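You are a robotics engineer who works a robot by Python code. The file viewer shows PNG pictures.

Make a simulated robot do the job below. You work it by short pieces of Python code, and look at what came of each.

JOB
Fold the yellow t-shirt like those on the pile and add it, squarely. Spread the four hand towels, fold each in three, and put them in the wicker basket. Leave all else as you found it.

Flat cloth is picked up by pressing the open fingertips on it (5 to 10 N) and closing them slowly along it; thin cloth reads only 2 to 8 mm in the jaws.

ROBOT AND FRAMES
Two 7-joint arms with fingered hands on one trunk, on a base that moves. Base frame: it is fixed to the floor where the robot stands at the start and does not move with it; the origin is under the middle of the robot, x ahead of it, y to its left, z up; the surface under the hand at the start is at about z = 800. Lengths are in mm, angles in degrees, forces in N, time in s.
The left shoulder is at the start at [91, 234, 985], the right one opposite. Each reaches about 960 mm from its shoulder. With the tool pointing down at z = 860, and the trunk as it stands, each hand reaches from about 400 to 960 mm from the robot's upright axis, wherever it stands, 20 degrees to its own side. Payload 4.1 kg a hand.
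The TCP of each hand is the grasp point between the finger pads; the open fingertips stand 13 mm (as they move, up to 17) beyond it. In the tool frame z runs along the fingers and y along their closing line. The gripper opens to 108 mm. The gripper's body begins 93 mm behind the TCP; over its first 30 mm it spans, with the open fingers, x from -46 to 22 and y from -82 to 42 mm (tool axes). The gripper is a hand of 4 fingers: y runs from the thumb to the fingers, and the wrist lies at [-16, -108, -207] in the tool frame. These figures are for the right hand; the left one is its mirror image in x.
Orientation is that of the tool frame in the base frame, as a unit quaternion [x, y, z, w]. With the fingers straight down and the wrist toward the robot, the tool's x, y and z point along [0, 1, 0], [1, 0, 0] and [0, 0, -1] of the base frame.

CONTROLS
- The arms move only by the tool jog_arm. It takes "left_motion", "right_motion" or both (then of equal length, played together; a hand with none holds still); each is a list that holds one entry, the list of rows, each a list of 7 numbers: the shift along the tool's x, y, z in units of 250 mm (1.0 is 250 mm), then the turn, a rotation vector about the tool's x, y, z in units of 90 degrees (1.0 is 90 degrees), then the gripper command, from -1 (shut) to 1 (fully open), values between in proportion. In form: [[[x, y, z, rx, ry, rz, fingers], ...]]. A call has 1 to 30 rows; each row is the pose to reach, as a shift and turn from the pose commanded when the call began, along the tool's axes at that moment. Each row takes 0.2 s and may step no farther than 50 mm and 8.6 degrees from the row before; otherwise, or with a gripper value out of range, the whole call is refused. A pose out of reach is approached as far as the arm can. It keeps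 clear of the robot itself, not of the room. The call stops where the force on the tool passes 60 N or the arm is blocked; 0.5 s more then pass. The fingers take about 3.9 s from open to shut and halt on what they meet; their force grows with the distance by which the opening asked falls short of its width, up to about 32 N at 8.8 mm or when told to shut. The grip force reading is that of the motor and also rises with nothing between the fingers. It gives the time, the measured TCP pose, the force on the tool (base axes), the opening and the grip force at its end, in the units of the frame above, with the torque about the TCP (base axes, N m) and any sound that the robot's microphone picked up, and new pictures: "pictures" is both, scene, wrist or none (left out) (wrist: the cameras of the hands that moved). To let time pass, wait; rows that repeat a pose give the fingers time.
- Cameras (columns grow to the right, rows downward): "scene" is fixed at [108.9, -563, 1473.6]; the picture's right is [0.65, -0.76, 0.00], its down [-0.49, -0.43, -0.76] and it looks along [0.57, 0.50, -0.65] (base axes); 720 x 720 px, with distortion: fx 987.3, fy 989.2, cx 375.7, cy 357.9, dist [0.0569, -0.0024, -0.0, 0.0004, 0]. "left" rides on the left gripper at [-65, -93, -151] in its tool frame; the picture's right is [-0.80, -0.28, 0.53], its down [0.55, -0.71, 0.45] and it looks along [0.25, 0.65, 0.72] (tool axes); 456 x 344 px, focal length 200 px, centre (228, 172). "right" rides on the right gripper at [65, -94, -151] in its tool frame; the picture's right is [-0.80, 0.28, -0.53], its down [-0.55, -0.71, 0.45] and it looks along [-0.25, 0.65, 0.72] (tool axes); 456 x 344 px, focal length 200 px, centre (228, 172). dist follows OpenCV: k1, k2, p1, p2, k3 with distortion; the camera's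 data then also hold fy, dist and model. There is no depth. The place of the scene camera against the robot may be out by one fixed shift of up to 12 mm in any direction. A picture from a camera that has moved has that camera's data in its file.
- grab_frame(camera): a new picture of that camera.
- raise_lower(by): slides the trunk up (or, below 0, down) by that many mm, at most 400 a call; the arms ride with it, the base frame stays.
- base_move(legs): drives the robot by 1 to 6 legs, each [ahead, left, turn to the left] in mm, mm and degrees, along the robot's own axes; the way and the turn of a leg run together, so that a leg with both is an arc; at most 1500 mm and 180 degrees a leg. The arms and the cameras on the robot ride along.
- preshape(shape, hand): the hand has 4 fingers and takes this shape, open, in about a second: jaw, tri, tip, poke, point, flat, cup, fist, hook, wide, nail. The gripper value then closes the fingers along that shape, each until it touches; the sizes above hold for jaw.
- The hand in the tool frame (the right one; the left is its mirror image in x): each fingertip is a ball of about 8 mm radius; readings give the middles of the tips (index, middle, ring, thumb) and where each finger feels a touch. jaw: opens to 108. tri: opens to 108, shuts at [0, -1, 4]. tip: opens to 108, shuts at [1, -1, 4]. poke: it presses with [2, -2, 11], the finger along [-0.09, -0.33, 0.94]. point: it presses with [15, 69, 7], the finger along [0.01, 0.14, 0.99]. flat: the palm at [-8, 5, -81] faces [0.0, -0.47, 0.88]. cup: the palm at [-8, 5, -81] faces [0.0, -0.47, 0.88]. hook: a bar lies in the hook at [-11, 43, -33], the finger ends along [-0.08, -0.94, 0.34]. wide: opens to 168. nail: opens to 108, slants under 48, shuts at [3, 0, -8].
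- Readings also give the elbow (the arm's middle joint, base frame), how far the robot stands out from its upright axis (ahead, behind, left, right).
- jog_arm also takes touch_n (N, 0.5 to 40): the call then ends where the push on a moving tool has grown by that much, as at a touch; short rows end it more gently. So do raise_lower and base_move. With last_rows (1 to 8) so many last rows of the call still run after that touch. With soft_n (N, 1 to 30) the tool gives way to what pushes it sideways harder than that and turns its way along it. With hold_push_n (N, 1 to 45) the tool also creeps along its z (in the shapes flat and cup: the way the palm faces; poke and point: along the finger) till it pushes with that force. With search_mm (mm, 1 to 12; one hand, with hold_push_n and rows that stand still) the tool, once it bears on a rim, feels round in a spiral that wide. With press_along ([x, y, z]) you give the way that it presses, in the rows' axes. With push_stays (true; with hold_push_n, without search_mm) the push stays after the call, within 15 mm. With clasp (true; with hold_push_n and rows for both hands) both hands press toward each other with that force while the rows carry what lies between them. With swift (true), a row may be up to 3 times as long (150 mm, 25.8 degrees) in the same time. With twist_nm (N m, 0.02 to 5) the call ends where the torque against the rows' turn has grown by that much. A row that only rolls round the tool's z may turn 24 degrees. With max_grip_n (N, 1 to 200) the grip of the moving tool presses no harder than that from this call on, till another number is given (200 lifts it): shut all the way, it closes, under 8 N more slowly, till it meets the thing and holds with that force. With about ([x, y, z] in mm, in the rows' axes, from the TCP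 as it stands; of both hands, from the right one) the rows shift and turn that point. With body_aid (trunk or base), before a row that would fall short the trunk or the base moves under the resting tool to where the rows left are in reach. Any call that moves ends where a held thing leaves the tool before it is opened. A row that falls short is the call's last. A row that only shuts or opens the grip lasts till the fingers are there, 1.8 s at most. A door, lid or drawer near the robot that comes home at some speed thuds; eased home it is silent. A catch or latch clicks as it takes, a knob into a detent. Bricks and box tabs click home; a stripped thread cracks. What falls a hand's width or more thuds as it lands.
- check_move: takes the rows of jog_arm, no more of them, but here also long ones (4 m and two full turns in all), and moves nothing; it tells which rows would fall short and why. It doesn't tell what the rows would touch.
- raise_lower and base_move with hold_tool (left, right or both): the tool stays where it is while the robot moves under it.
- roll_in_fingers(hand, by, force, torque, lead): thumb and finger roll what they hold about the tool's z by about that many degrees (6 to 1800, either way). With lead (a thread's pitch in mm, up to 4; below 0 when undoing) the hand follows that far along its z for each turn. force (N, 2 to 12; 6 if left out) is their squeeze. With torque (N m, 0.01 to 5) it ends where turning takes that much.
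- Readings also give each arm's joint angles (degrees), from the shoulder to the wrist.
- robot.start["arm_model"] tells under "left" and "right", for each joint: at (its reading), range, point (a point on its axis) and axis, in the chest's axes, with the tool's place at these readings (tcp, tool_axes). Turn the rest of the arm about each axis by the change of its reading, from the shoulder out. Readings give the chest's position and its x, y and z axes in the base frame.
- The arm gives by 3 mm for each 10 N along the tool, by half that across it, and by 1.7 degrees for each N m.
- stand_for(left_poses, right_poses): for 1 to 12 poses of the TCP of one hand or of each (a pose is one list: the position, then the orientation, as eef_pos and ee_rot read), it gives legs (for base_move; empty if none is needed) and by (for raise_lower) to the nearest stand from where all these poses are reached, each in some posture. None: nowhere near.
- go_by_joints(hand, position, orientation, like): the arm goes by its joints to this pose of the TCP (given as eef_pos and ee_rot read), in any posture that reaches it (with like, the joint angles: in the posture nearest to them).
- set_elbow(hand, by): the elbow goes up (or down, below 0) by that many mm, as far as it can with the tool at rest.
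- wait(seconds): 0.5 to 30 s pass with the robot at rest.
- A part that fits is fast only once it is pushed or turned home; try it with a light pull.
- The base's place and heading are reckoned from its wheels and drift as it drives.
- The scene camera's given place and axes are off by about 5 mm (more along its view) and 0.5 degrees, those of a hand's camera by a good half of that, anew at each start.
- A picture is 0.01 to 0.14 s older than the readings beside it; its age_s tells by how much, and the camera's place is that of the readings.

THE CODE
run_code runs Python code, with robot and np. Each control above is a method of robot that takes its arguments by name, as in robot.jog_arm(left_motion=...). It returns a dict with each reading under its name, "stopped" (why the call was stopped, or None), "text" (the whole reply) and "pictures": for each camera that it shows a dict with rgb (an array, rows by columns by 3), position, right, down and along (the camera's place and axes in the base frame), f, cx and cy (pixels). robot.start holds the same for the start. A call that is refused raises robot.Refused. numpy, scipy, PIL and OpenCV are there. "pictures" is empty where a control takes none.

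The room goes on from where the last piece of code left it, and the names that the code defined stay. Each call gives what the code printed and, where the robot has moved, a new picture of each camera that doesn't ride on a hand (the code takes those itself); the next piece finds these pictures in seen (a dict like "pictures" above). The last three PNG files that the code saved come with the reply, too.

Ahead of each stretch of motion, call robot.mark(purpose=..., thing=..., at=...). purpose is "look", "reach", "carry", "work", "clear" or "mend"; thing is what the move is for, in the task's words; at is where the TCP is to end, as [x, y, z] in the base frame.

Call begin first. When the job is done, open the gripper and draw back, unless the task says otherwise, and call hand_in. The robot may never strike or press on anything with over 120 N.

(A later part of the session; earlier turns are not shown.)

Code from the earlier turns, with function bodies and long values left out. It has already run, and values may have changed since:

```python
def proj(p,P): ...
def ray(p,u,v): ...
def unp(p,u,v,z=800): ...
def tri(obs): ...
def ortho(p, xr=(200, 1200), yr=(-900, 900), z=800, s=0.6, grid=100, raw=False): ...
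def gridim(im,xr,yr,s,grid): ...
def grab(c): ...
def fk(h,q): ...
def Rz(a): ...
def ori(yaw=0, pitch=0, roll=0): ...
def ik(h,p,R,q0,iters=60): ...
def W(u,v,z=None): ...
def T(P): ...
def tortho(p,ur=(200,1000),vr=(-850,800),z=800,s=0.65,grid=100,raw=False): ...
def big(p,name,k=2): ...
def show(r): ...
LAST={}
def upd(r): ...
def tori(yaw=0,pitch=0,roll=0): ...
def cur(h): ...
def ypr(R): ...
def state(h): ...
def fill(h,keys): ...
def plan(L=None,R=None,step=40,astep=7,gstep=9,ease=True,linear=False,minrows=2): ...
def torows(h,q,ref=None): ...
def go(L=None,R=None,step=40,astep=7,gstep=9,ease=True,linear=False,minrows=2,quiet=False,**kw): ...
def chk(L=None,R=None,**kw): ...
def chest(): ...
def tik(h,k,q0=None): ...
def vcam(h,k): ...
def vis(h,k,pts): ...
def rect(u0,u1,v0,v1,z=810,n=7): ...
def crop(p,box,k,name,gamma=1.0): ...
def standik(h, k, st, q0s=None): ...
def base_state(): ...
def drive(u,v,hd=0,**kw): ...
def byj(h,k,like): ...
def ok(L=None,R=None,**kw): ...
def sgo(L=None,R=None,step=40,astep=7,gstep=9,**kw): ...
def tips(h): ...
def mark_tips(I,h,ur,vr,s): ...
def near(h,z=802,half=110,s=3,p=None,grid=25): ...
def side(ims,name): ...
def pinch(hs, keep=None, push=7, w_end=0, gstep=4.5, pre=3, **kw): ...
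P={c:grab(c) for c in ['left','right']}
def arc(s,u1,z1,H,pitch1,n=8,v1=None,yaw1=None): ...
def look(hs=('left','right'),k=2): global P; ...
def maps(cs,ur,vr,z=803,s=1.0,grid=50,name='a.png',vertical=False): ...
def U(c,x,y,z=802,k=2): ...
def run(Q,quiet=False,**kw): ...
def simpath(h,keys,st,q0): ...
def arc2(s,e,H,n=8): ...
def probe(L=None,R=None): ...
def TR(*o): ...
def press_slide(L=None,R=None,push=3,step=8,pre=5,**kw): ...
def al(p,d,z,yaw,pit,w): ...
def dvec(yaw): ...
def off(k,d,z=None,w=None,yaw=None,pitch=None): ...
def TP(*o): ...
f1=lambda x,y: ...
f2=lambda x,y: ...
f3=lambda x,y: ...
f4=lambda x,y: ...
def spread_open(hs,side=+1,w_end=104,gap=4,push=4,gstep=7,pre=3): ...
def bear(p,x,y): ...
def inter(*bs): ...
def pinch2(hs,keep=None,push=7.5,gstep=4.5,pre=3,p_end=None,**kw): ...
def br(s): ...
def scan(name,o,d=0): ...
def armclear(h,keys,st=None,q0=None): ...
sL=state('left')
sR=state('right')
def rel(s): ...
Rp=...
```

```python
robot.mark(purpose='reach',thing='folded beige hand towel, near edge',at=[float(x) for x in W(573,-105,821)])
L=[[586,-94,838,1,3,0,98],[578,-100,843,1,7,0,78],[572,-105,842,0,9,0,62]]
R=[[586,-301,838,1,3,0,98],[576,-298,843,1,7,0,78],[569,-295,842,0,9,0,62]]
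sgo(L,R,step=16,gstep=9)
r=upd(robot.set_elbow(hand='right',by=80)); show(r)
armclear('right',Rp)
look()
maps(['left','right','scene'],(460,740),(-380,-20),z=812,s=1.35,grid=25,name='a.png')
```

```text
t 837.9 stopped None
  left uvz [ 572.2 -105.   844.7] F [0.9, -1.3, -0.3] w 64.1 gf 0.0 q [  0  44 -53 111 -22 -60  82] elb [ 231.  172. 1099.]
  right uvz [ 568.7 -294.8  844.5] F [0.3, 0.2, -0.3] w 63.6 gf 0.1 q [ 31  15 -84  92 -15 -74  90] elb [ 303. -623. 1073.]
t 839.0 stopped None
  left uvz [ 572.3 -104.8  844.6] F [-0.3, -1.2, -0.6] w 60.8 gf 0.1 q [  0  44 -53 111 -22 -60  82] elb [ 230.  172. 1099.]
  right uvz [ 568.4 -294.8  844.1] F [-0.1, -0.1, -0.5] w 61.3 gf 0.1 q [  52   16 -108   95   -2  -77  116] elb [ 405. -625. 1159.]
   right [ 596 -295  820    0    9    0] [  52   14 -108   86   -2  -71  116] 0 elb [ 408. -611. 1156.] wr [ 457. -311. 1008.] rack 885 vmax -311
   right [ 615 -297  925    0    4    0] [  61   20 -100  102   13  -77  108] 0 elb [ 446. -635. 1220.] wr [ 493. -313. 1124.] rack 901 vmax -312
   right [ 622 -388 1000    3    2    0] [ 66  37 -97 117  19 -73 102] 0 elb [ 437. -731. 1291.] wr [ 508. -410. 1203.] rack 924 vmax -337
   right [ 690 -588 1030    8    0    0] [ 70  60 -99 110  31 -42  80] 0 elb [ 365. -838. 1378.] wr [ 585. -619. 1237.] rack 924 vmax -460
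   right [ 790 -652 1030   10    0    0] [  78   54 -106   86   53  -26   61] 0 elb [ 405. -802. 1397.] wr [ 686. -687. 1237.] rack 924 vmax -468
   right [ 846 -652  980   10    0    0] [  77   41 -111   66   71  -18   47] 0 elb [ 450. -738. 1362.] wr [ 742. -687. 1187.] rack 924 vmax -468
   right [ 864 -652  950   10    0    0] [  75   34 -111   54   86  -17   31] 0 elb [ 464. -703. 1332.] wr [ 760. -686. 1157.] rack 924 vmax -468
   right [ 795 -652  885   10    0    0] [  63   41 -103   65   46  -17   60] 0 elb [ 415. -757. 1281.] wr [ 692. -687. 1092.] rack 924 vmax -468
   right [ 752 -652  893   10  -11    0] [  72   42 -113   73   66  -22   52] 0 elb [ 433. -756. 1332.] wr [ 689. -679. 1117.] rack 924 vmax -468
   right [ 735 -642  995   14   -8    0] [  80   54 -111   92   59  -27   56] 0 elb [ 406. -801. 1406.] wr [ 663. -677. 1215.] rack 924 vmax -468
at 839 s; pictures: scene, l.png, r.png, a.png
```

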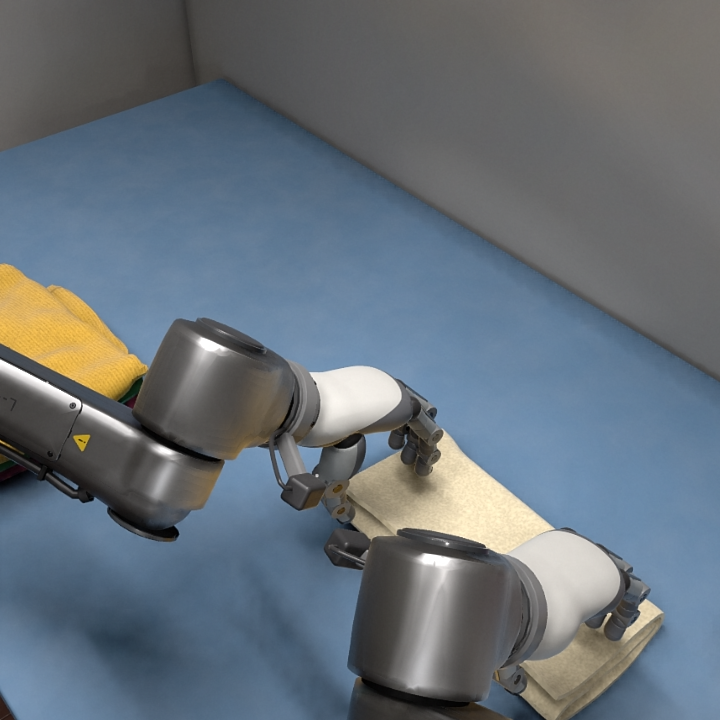

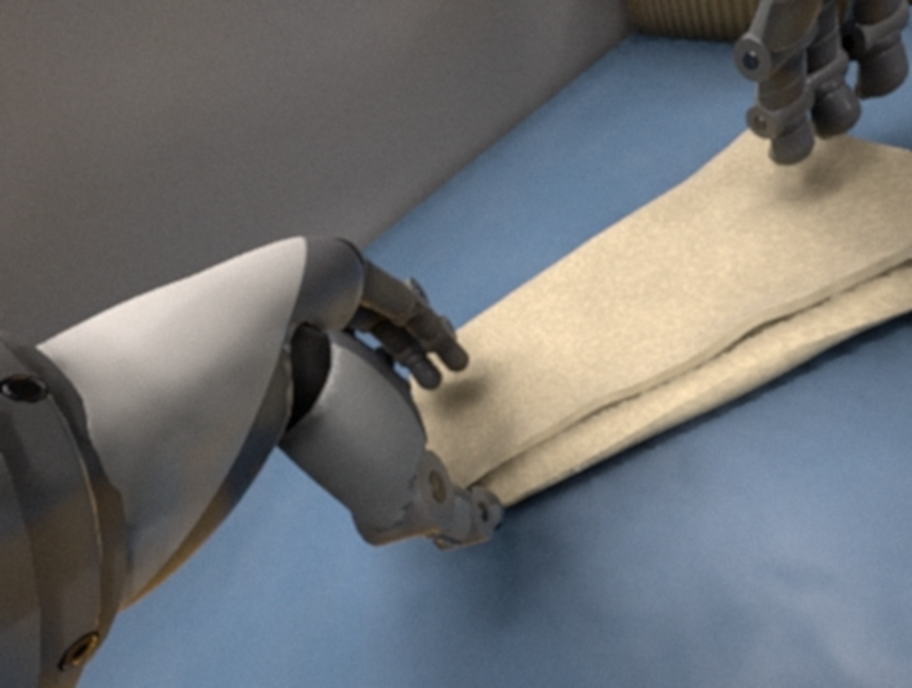

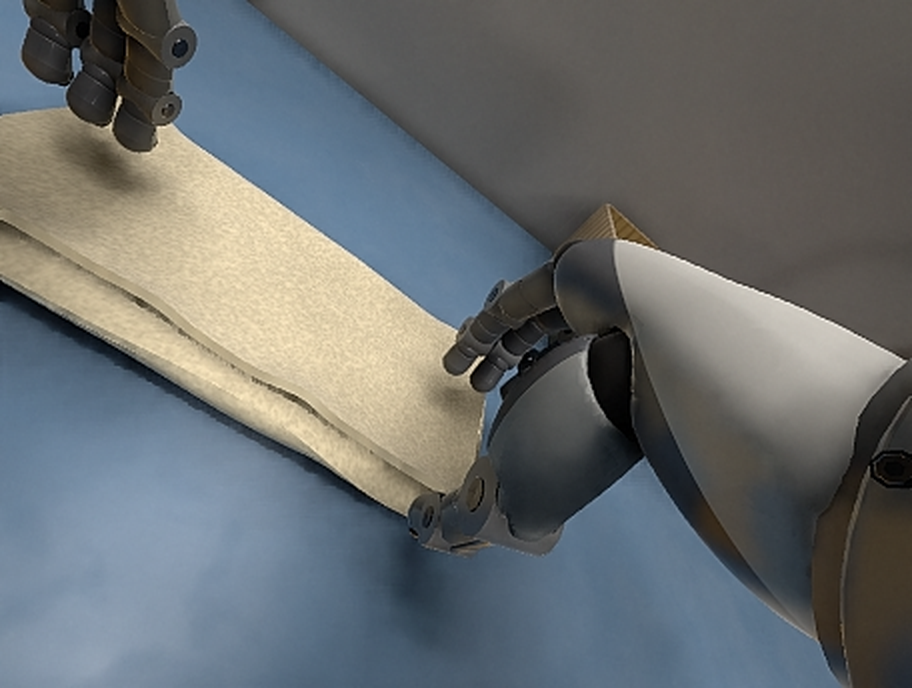

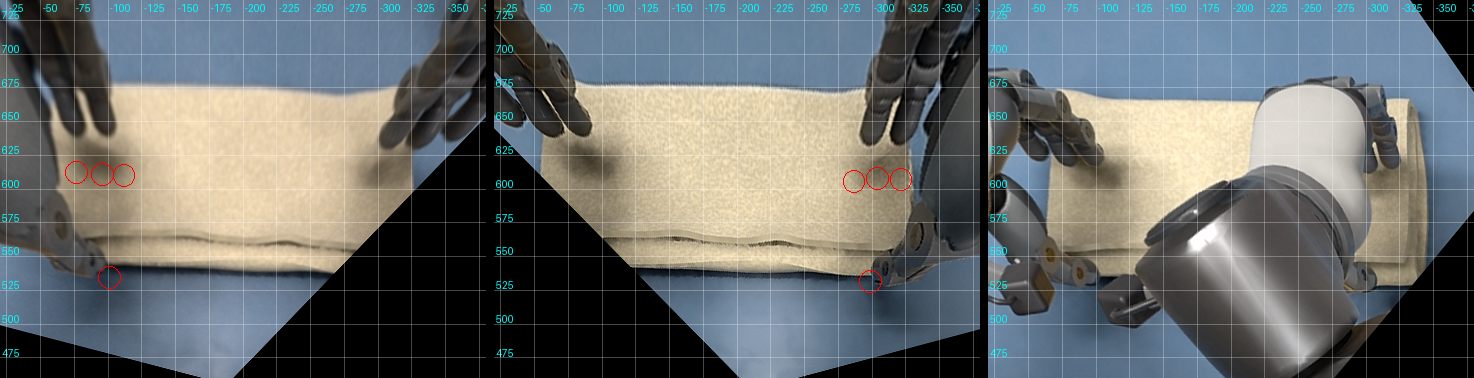

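```python
sgo([[573,-105,821,0,9,0,62]],[[566,-295,821,0,9,0,62]],step=15)
r=pinch(['left','right'],keep={'left':0.8,'right':0.8},push=8,max_grip_n=20)
if min(LAST['left_grip_width'],LAST['right_grip_width'])>12:
    robot.mark(purpose='carry',thing='folded beige hand towel, to the basket',at=[float(x) for x in W(795,-465,885)])
    sL=state('left'); sR=state('right')
    sgo([off(sL,5,z=850),off(sL,22,z=925,pitch=4)],[off(sR,6,z=850),off(sR,28,z=925,pitch=4)],step=16)
look()
```

```text
t 840.0 stopped None
  left uvz [ 572.9 -106.   821.2] F [0.9, -0.8, -0.7] w 60.8 gf 0.1 q [  0  42 -53 106 -24 -57  84] elb [ 229.  166. 1094.]
  right uvz [ 566.  -294.4  821.4] F [0.7, 0.7, 1.8] w 61.3 gf 0.0 q [  50   15 -109   91   -4  -75  116] elb [ 396. -619. 1148.]
t 844.3 stopped None
  left uvz [ 597.4 -106.2  816.9] F [-4.0, -0.1, 7.5] w 17.1 gf 20.5 q [  2  41 -52 102 -22 -54  83] elb [ 245.  158. 1091.]
  right uvz [ 589.7 -294.4  817.1] F [-2.2, 1.1, 8.1] w 18.5 gf 19.9 q [  51   14 -107   86   -3  -71  115] elb [ 399. -613. 1149.]
['left_fingertips: [[-7.8, 14.3, 3.1], [10.1, 15.4, 3.6], [26.3, 13.4, 0.8], [-1.3, -9.4, 0.9]]', 'right_fingertips: [[8.2, 15.0, 4.1], [-10.0, 17.1, 3.0], [-27.3, 13.5, 1.6], [1.9, -6.6, 0.0]]']
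t 846.6 stopped None
  left uvz [ 619.  -106.   925.2] F [-1.8, -1.3, -1.1] w 12.3 gf 19.6 q [ 10  49 -50 120  -2 -72  74] elb [ 299.  185. 1133.]
  right uvz [ 618.6 -294.6  926.2] F [0.1, 0.3, 0.1] w 14.0 gf 20.0 q [ 60  20 -98 101  13 -78 106] elb [ 440. -636. 1214.]
at 847 s; pictures: scene, l.png, r.png
```

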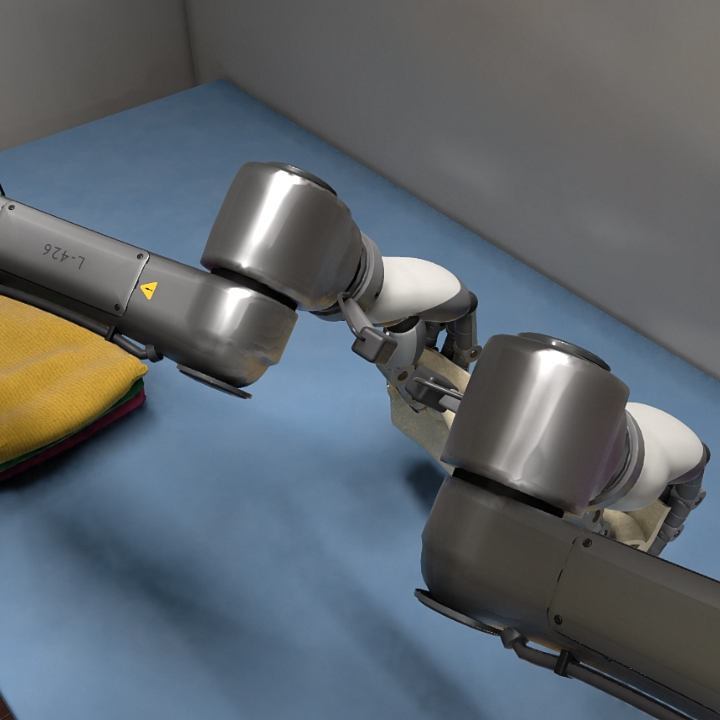

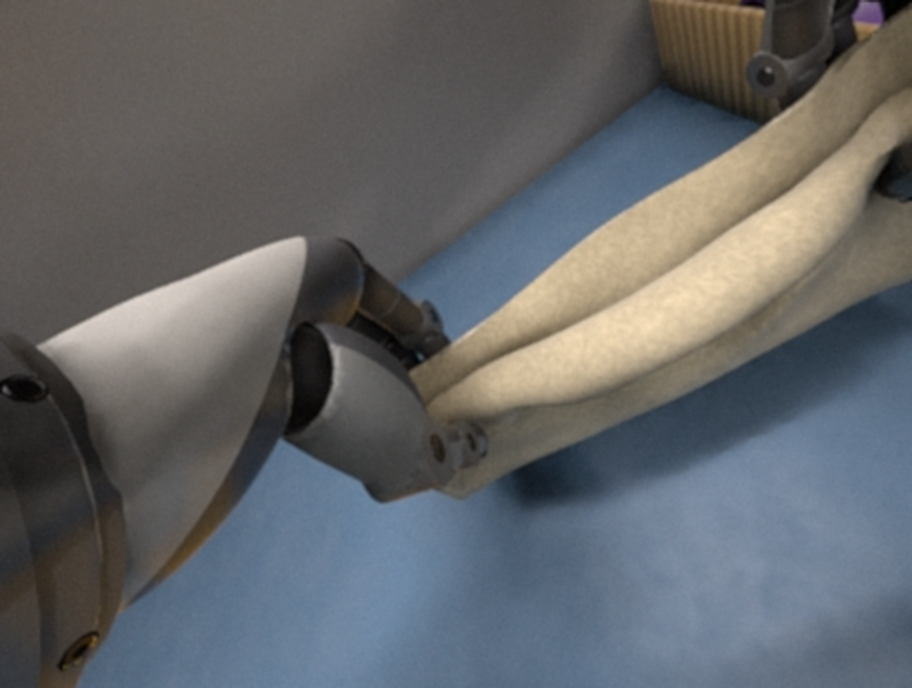

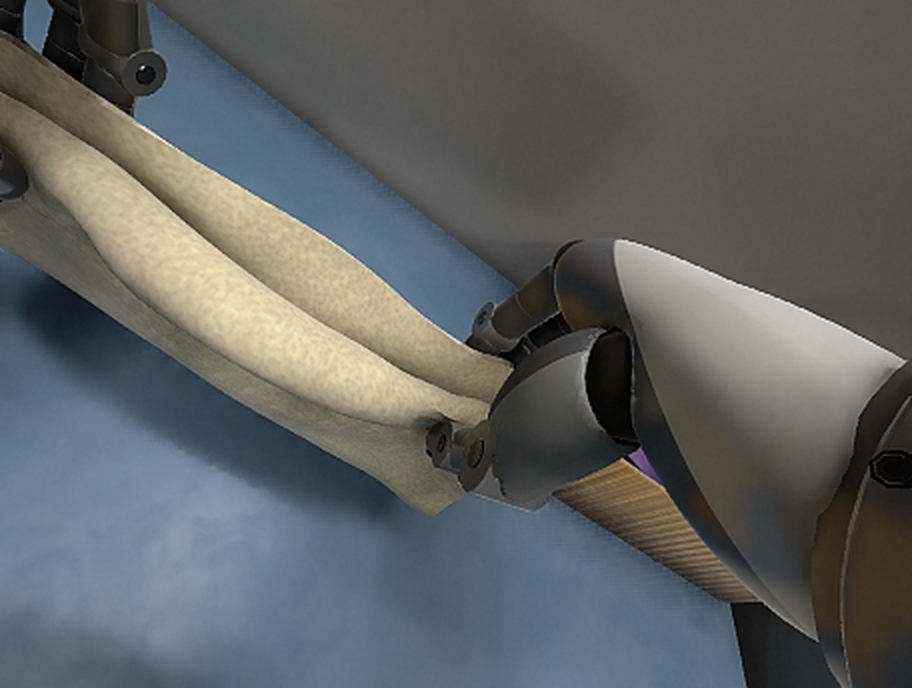

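```python
Lp=[[630,-200,1000,-3,2,0,0],[695,-400,1025,-11,0,0,0],[790,-465,1028,-14,0,0,0]]
Rp=[[630,-388,1000,3,2,0,0],[695,-588,1025,8,0,0,0],[790,-653,1028,10,0,0,0]]
path=[(846,984),(866,950),(855,932),(822,903),(797,886)]
L=[[u,-465,z,-14,0,0,0] for u,z in path]; R=[[u,-653,z,10,0,0,0] for u,z in path]
assert ok(Lp+L,Rp+R,step=35)
r=go(Lp,Rp,step=35)
look()
maps(['left','right'],(640,950),(-780,-360),z=856,s=1.6,grid=50,name='a.png')
```

```text
t 851.6 stopped None
  left uvz [ 789.8 -464.8 1028.5] F [-0.7, -1.2, -0.8] w 10.1 gf 19.9 q [ 56  11 -56  75  20 -76  61] elb [ 509. -132. 1195.]
  right uvz [ 790.1 -652.5 1026.4] F [0.3, 0.8, 1.2] w 12.3 gf 20.1 q [  75   54 -101   87   53  -28   58] elb [ 397. -807. 1386.]
at 852 s; pictures: scene, l.png, r.png, a.png
```

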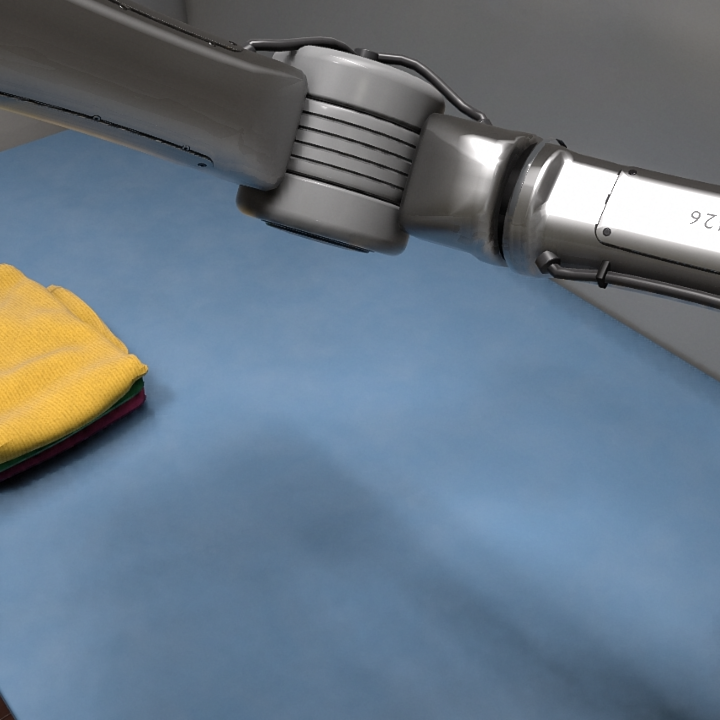

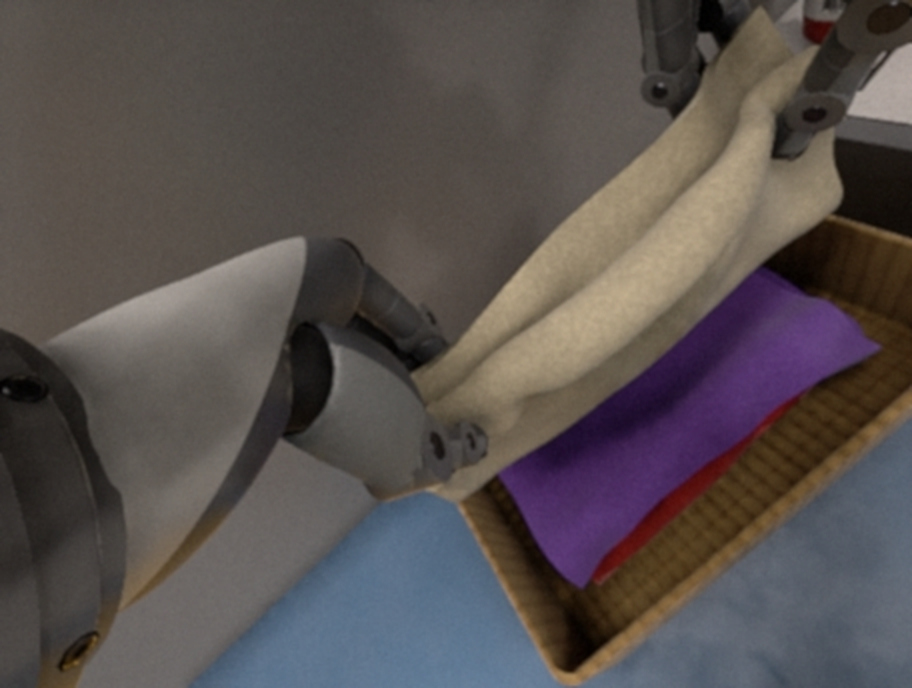

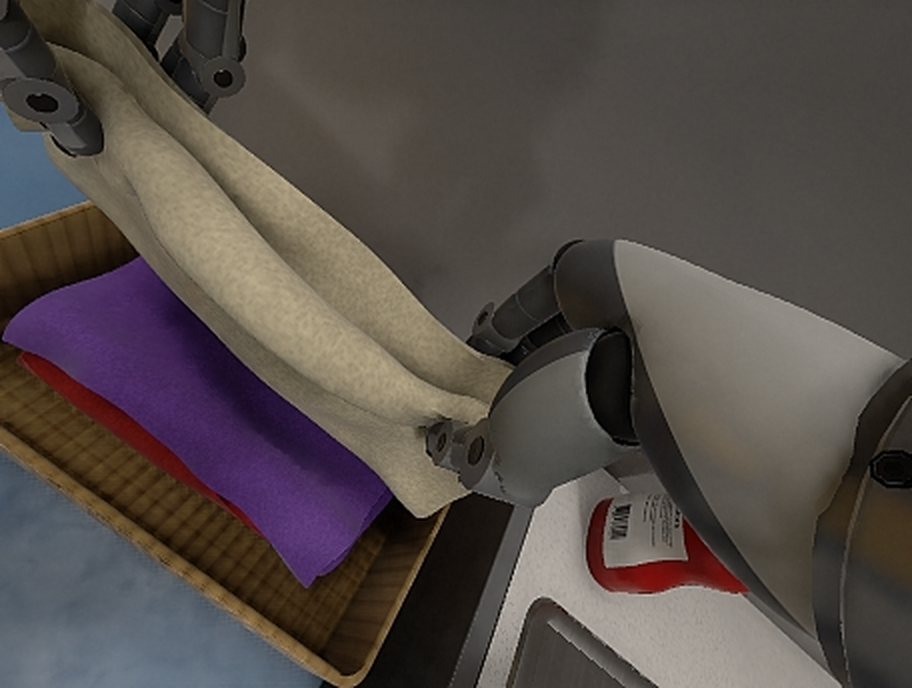

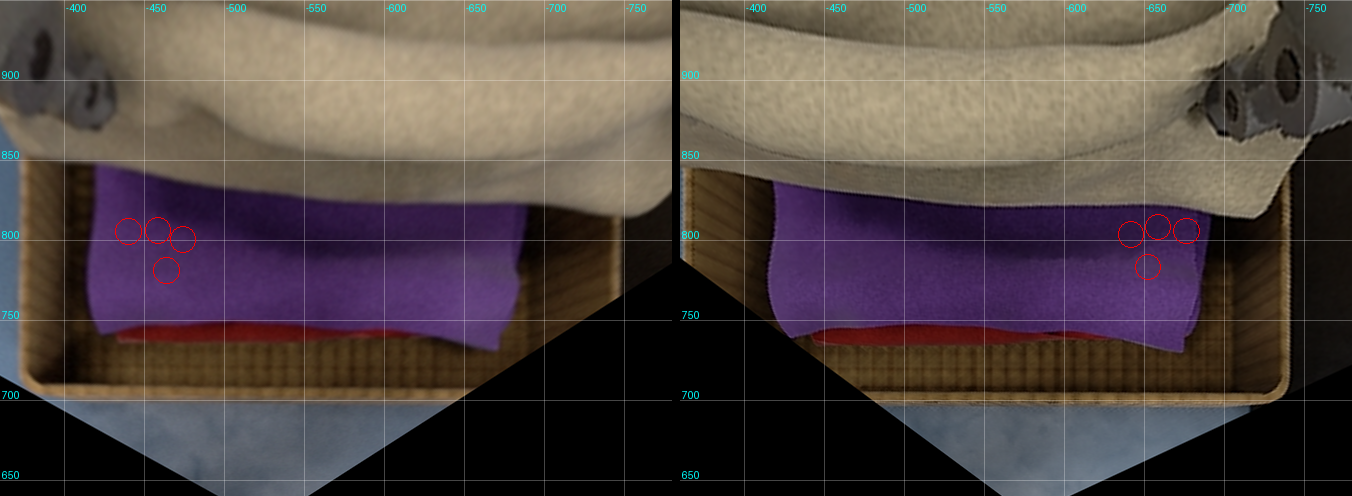

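```python
path=[(848,984),(869,950),(858,932),(825,903),(800,886)]
L=[[u,-458,z,-14,0,0,0] for u,z in path]; R=[[u,-646,z,10,0,0,0] for u,z in path]
if ok(L,R,step=18): go(L,R,step=18)
look()
maps(['left','right'],(640,950),(-780,-360),z=868,s=1.6,grid=50,name='a.png')
```

```text
t 854.9 stopped None
  left uvz [ 800.5 -459.2  885.6] F [2.1, -0.8, 0.5] w 10.1 gf 20.1 q [ 51   4 -62  51  15 -54  63] elb [ 474. -164. 1159.]
  right uvz [ 800.2 -646.6  885.7] F [1.0, -0.1, 0.0] w 12.6 gf 20.6 q [ 62  41 -99  66  46 -20  58] elb [ 411. -757. 1277.]
at 855 s; pictures: scene, l.png, r.png, a.png
```

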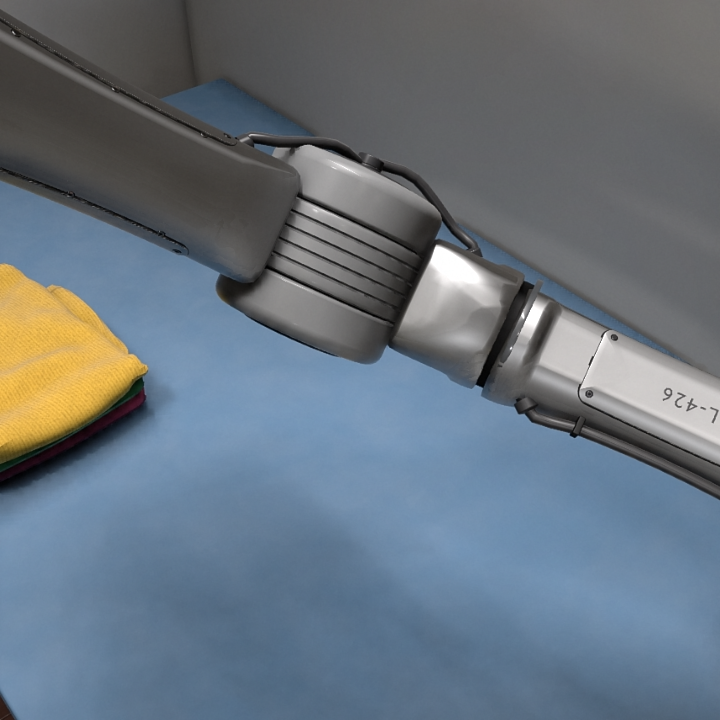

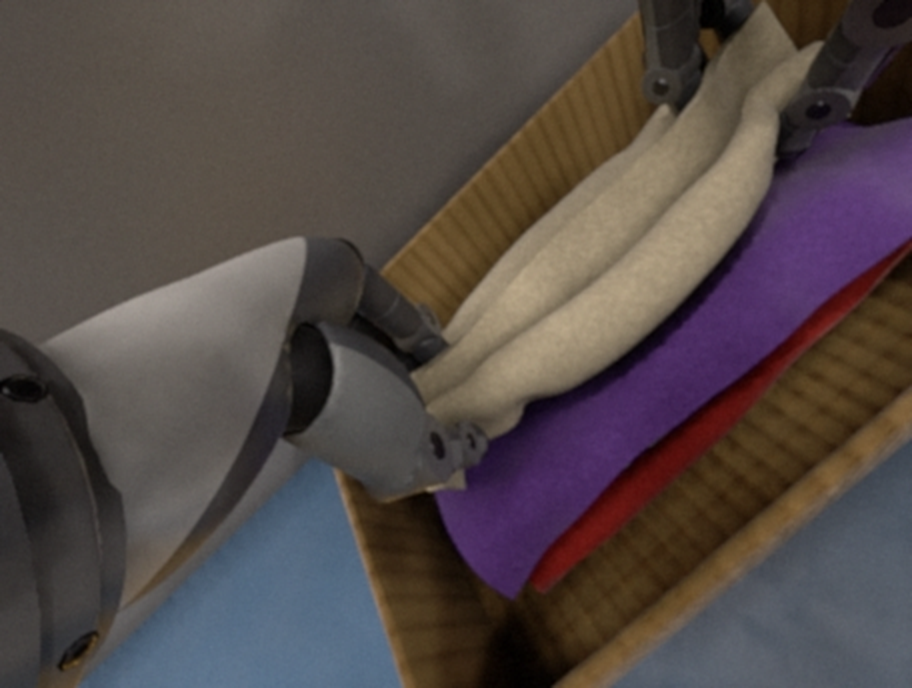

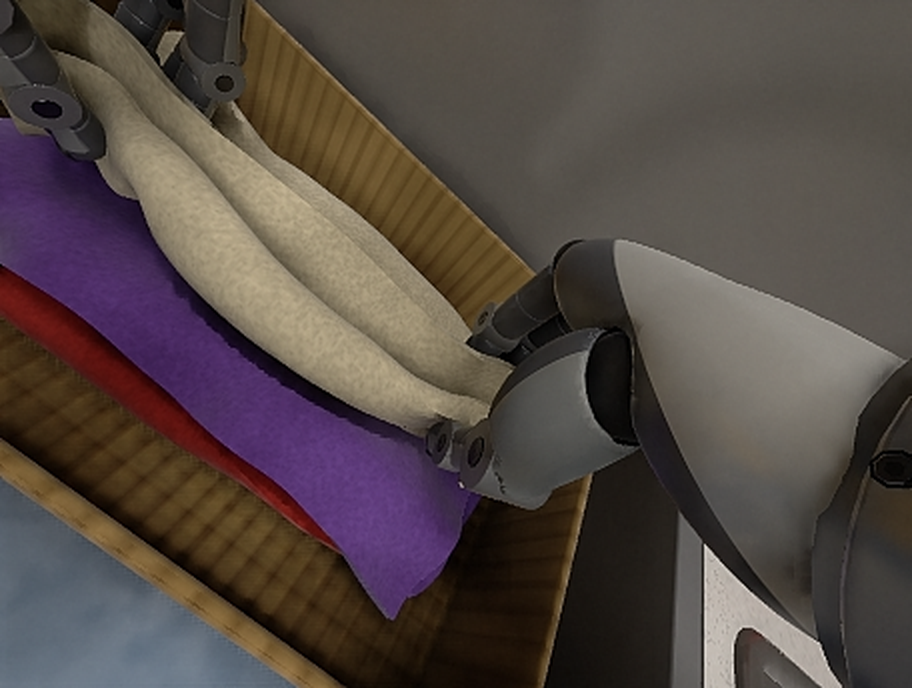

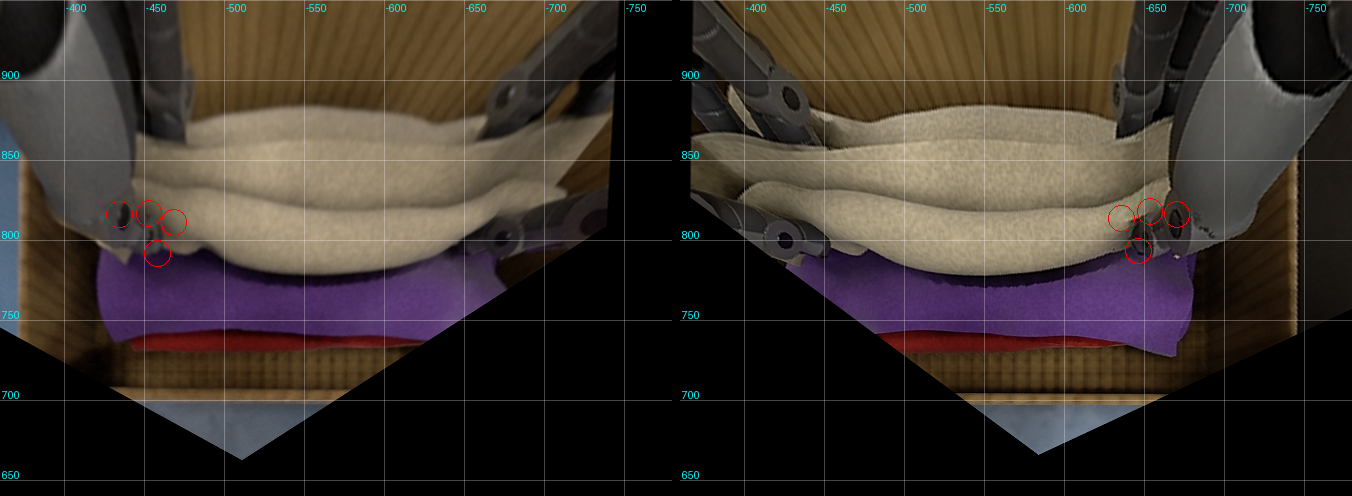

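```python
robot.mark(purpose='clear',thing='beige hand towel in the basket',at=[float(x) for x in W(735,-450,990)])
L=[[793,-458,886,-14,-1,0,22],[779,-458,888,-12,-4,0,40],[762,-457,891,-10,-10,0,38],[747,-457,896,-10,-12,0,36],[742,-456,930,-12,-11,0,36],[735,-448,985,-16,-8,0,44]]
R=[[793,-646,886,10,-1,0,22],[779,-646,888,9,-4,0,40],[762,-647,891,8,-10,0,38],[747,-647,896,8,-12,0,36],[742,-646,930,10,-11,0,36],[735,-640,988,14,-8,0,44]]
sgo(L,R,step=14,gstep=7)
look()
maps(['left','right'],(640,950),(-780,-360),z=872,s=1.6,grid=50,name='a.png')
```

```text
t 858.7 stopped None
  left uvz [ 733.7 -447.7  985.5] F [-0.3, -0.5, -1.3] w 43.1 gf 0.0 q [ 50  11 -56  81  24 -81  59] elb [ 490. -115. 1165.]
  right uvz [ 734.4 -639.3  988.8] F [0.5, 0.4, 0.9] w 43.7 gf 0.1 q [  76   54 -105   92   58  -31   54] elb [ 396. -808. 1388.]
at 859 s; pictures: scene, l.png, r.png, a.png
```

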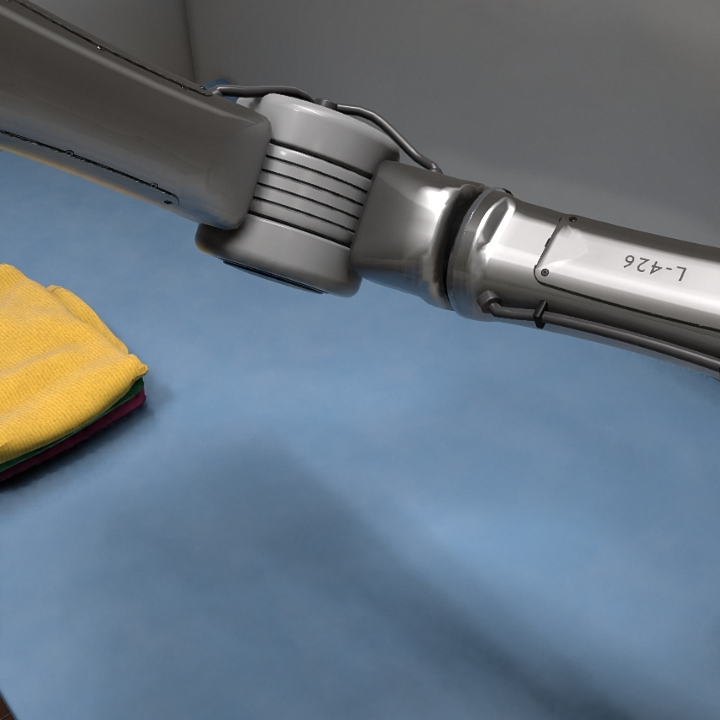

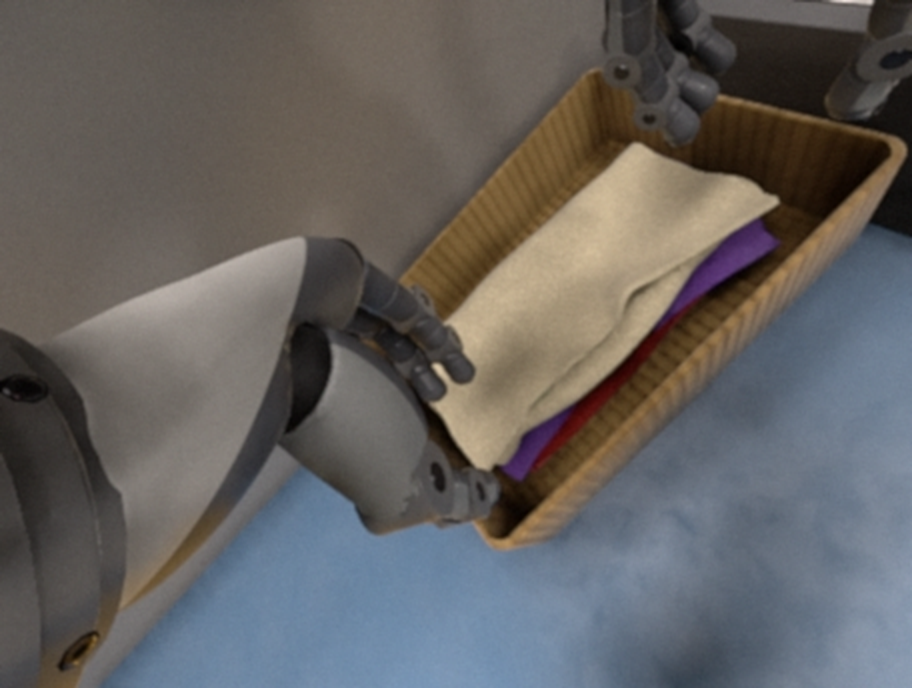

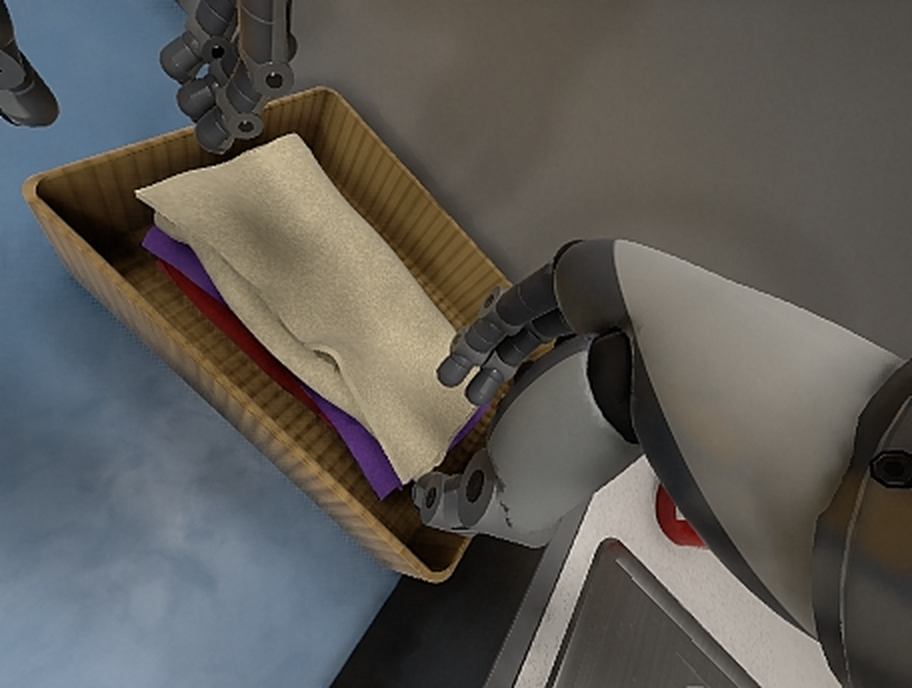

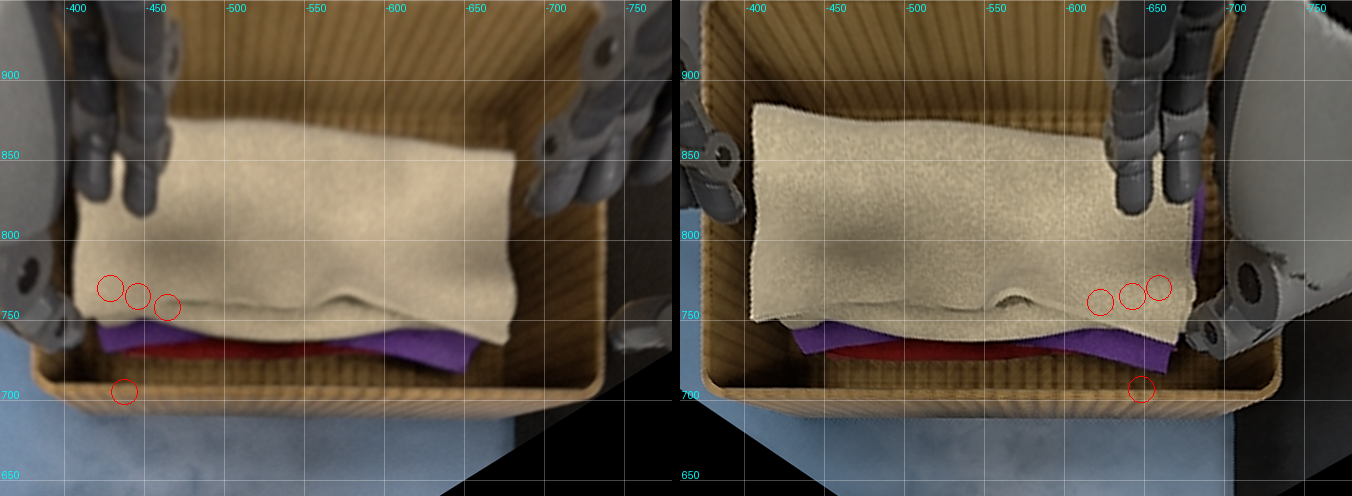

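```python
robot.mark(purpose='clear',thing='hands, away from the basket',at=[float(x) for x in W(590,-160,1050)])
L=[[670,-330,1035,-12,-4,0,75],[590,-160,1050,-8,0,0,108]]
R=[[680,-545,1035,14,-4,0,75],[600,-400,1050,14,0,0,108]]
armclear('right',R); armclear('left',L)
r=sgo(L,R,step=38,gstep=9)
print([l for l in r['text'].split('\n') if 'leant' in l or 'sound' in l or 'stops' in l])
r=upd(robot.wait(seconds=1.5)); print(r['left_grip_width'],r['right_grip_width'])
look()
side([tortho(P['left'],(640,950),(-780,-360),z=872,s=1.5,grid=50),tortho(P['right'],(230,600),(60,480),z=860,s=1.5,grid=50)],'a.png')
```

```text
right [ 680 -545 1035   14   -4    0] [ 74  56 -99 111  39 -44  74] 0 elb [ 387. -819. 1385.] wr [ 593. -583. 1249.] rack 924 vmax -468
   right [ 600 -400 1050   14    0    0] [ 71  44 -97 126  25 -67  92] 0 elb [ 429. -764. 1341.] wr [ 499. -442. 1257.] rack 924 vmax -434
   left [ 670 -330 1035  -12   -4    0] [ 39  25 -52 112  18 -95  64] 0 elb [4.600e+02 1.000e+00 1.135e+03] wr [ 582. -295. 1249.] rack 559 vmax 1
   left [ 590 -160 1050   -8    0    0] [ 19  46 -44 139  14 -94  65] 0 elb [ 355.  162. 1140.] wr [ 485. -129. 1257.] rack 472 vmax 162
t 861.9 stopped None
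  left uvz [ 589.1 -159.8 1049.4] F [0.2, 0.4, 0.1] w 104.2 gf 0.2 q [ 19  47 -44 139  13 -94  65] elb [ 350.  162. 1141.]
  right uvz [ 599.8 -399.9 1049.6] F [-0.2, 0.6, -0.6] w 105.8 gf 0.0 q [ 72  45 -97 126  25 -67  93] elb [ 426. -764. 1344.]
['stops so far: 1']
104.2 105.8
at 863 s; pictures: scene, l.png, r.png, a.png
```

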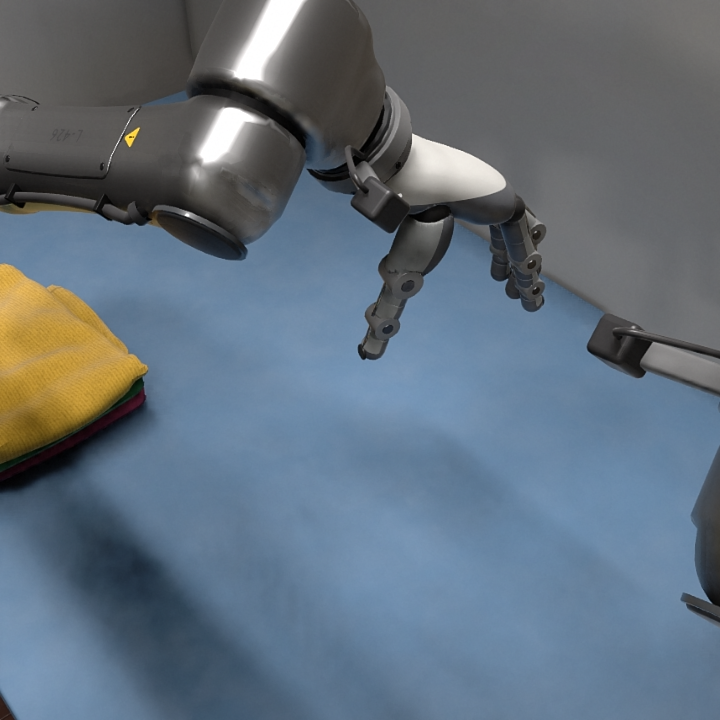

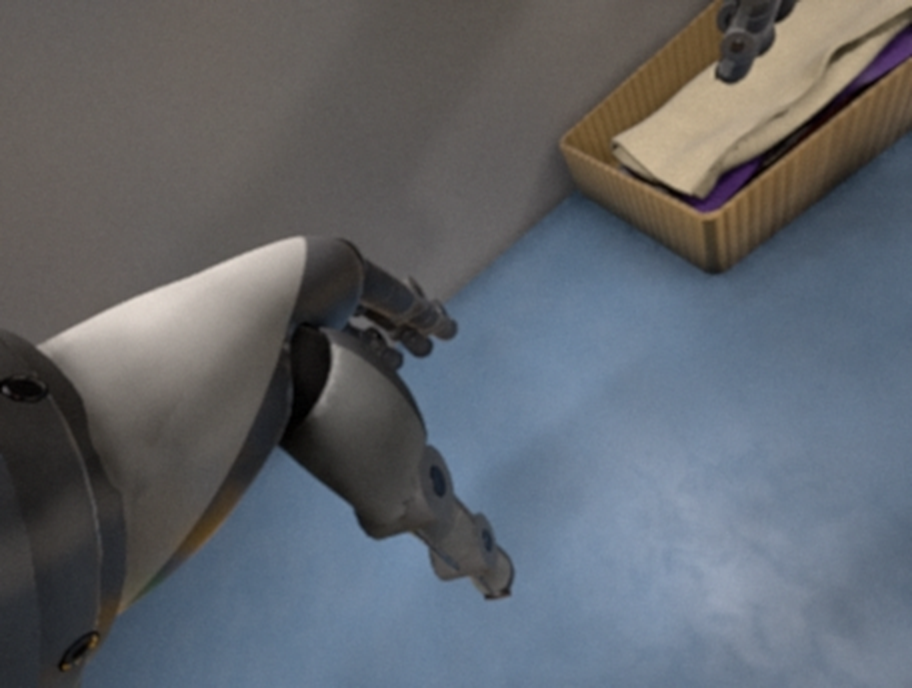

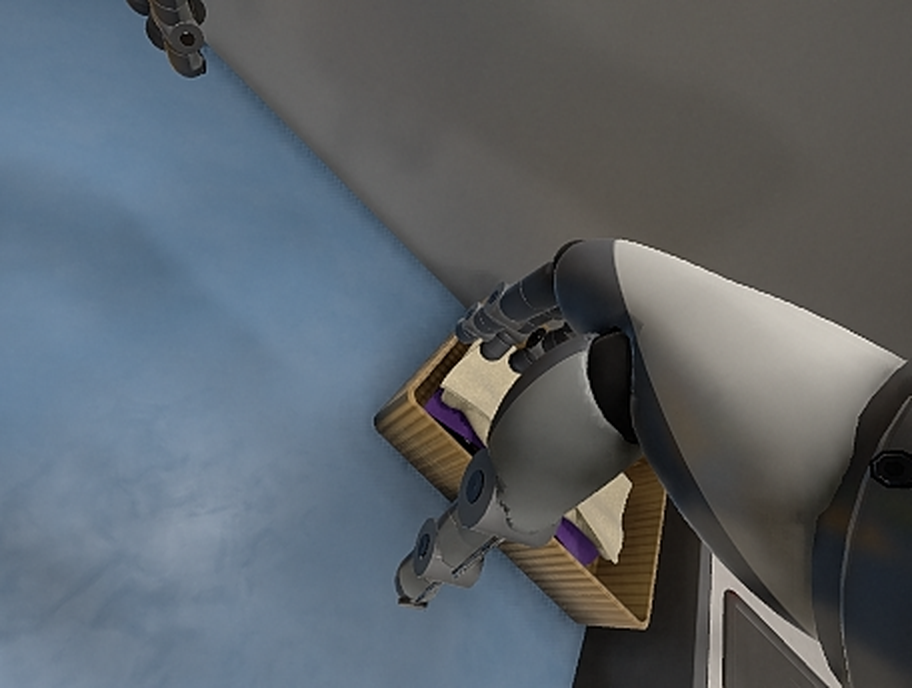

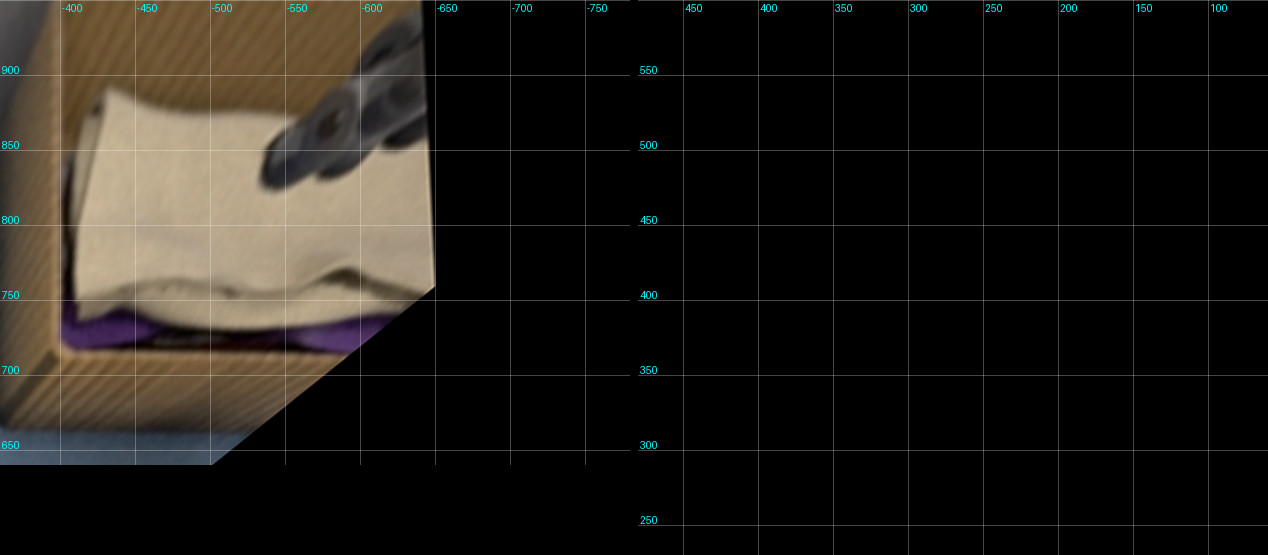

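Request:
hand_in()

```text
Handed in.
```

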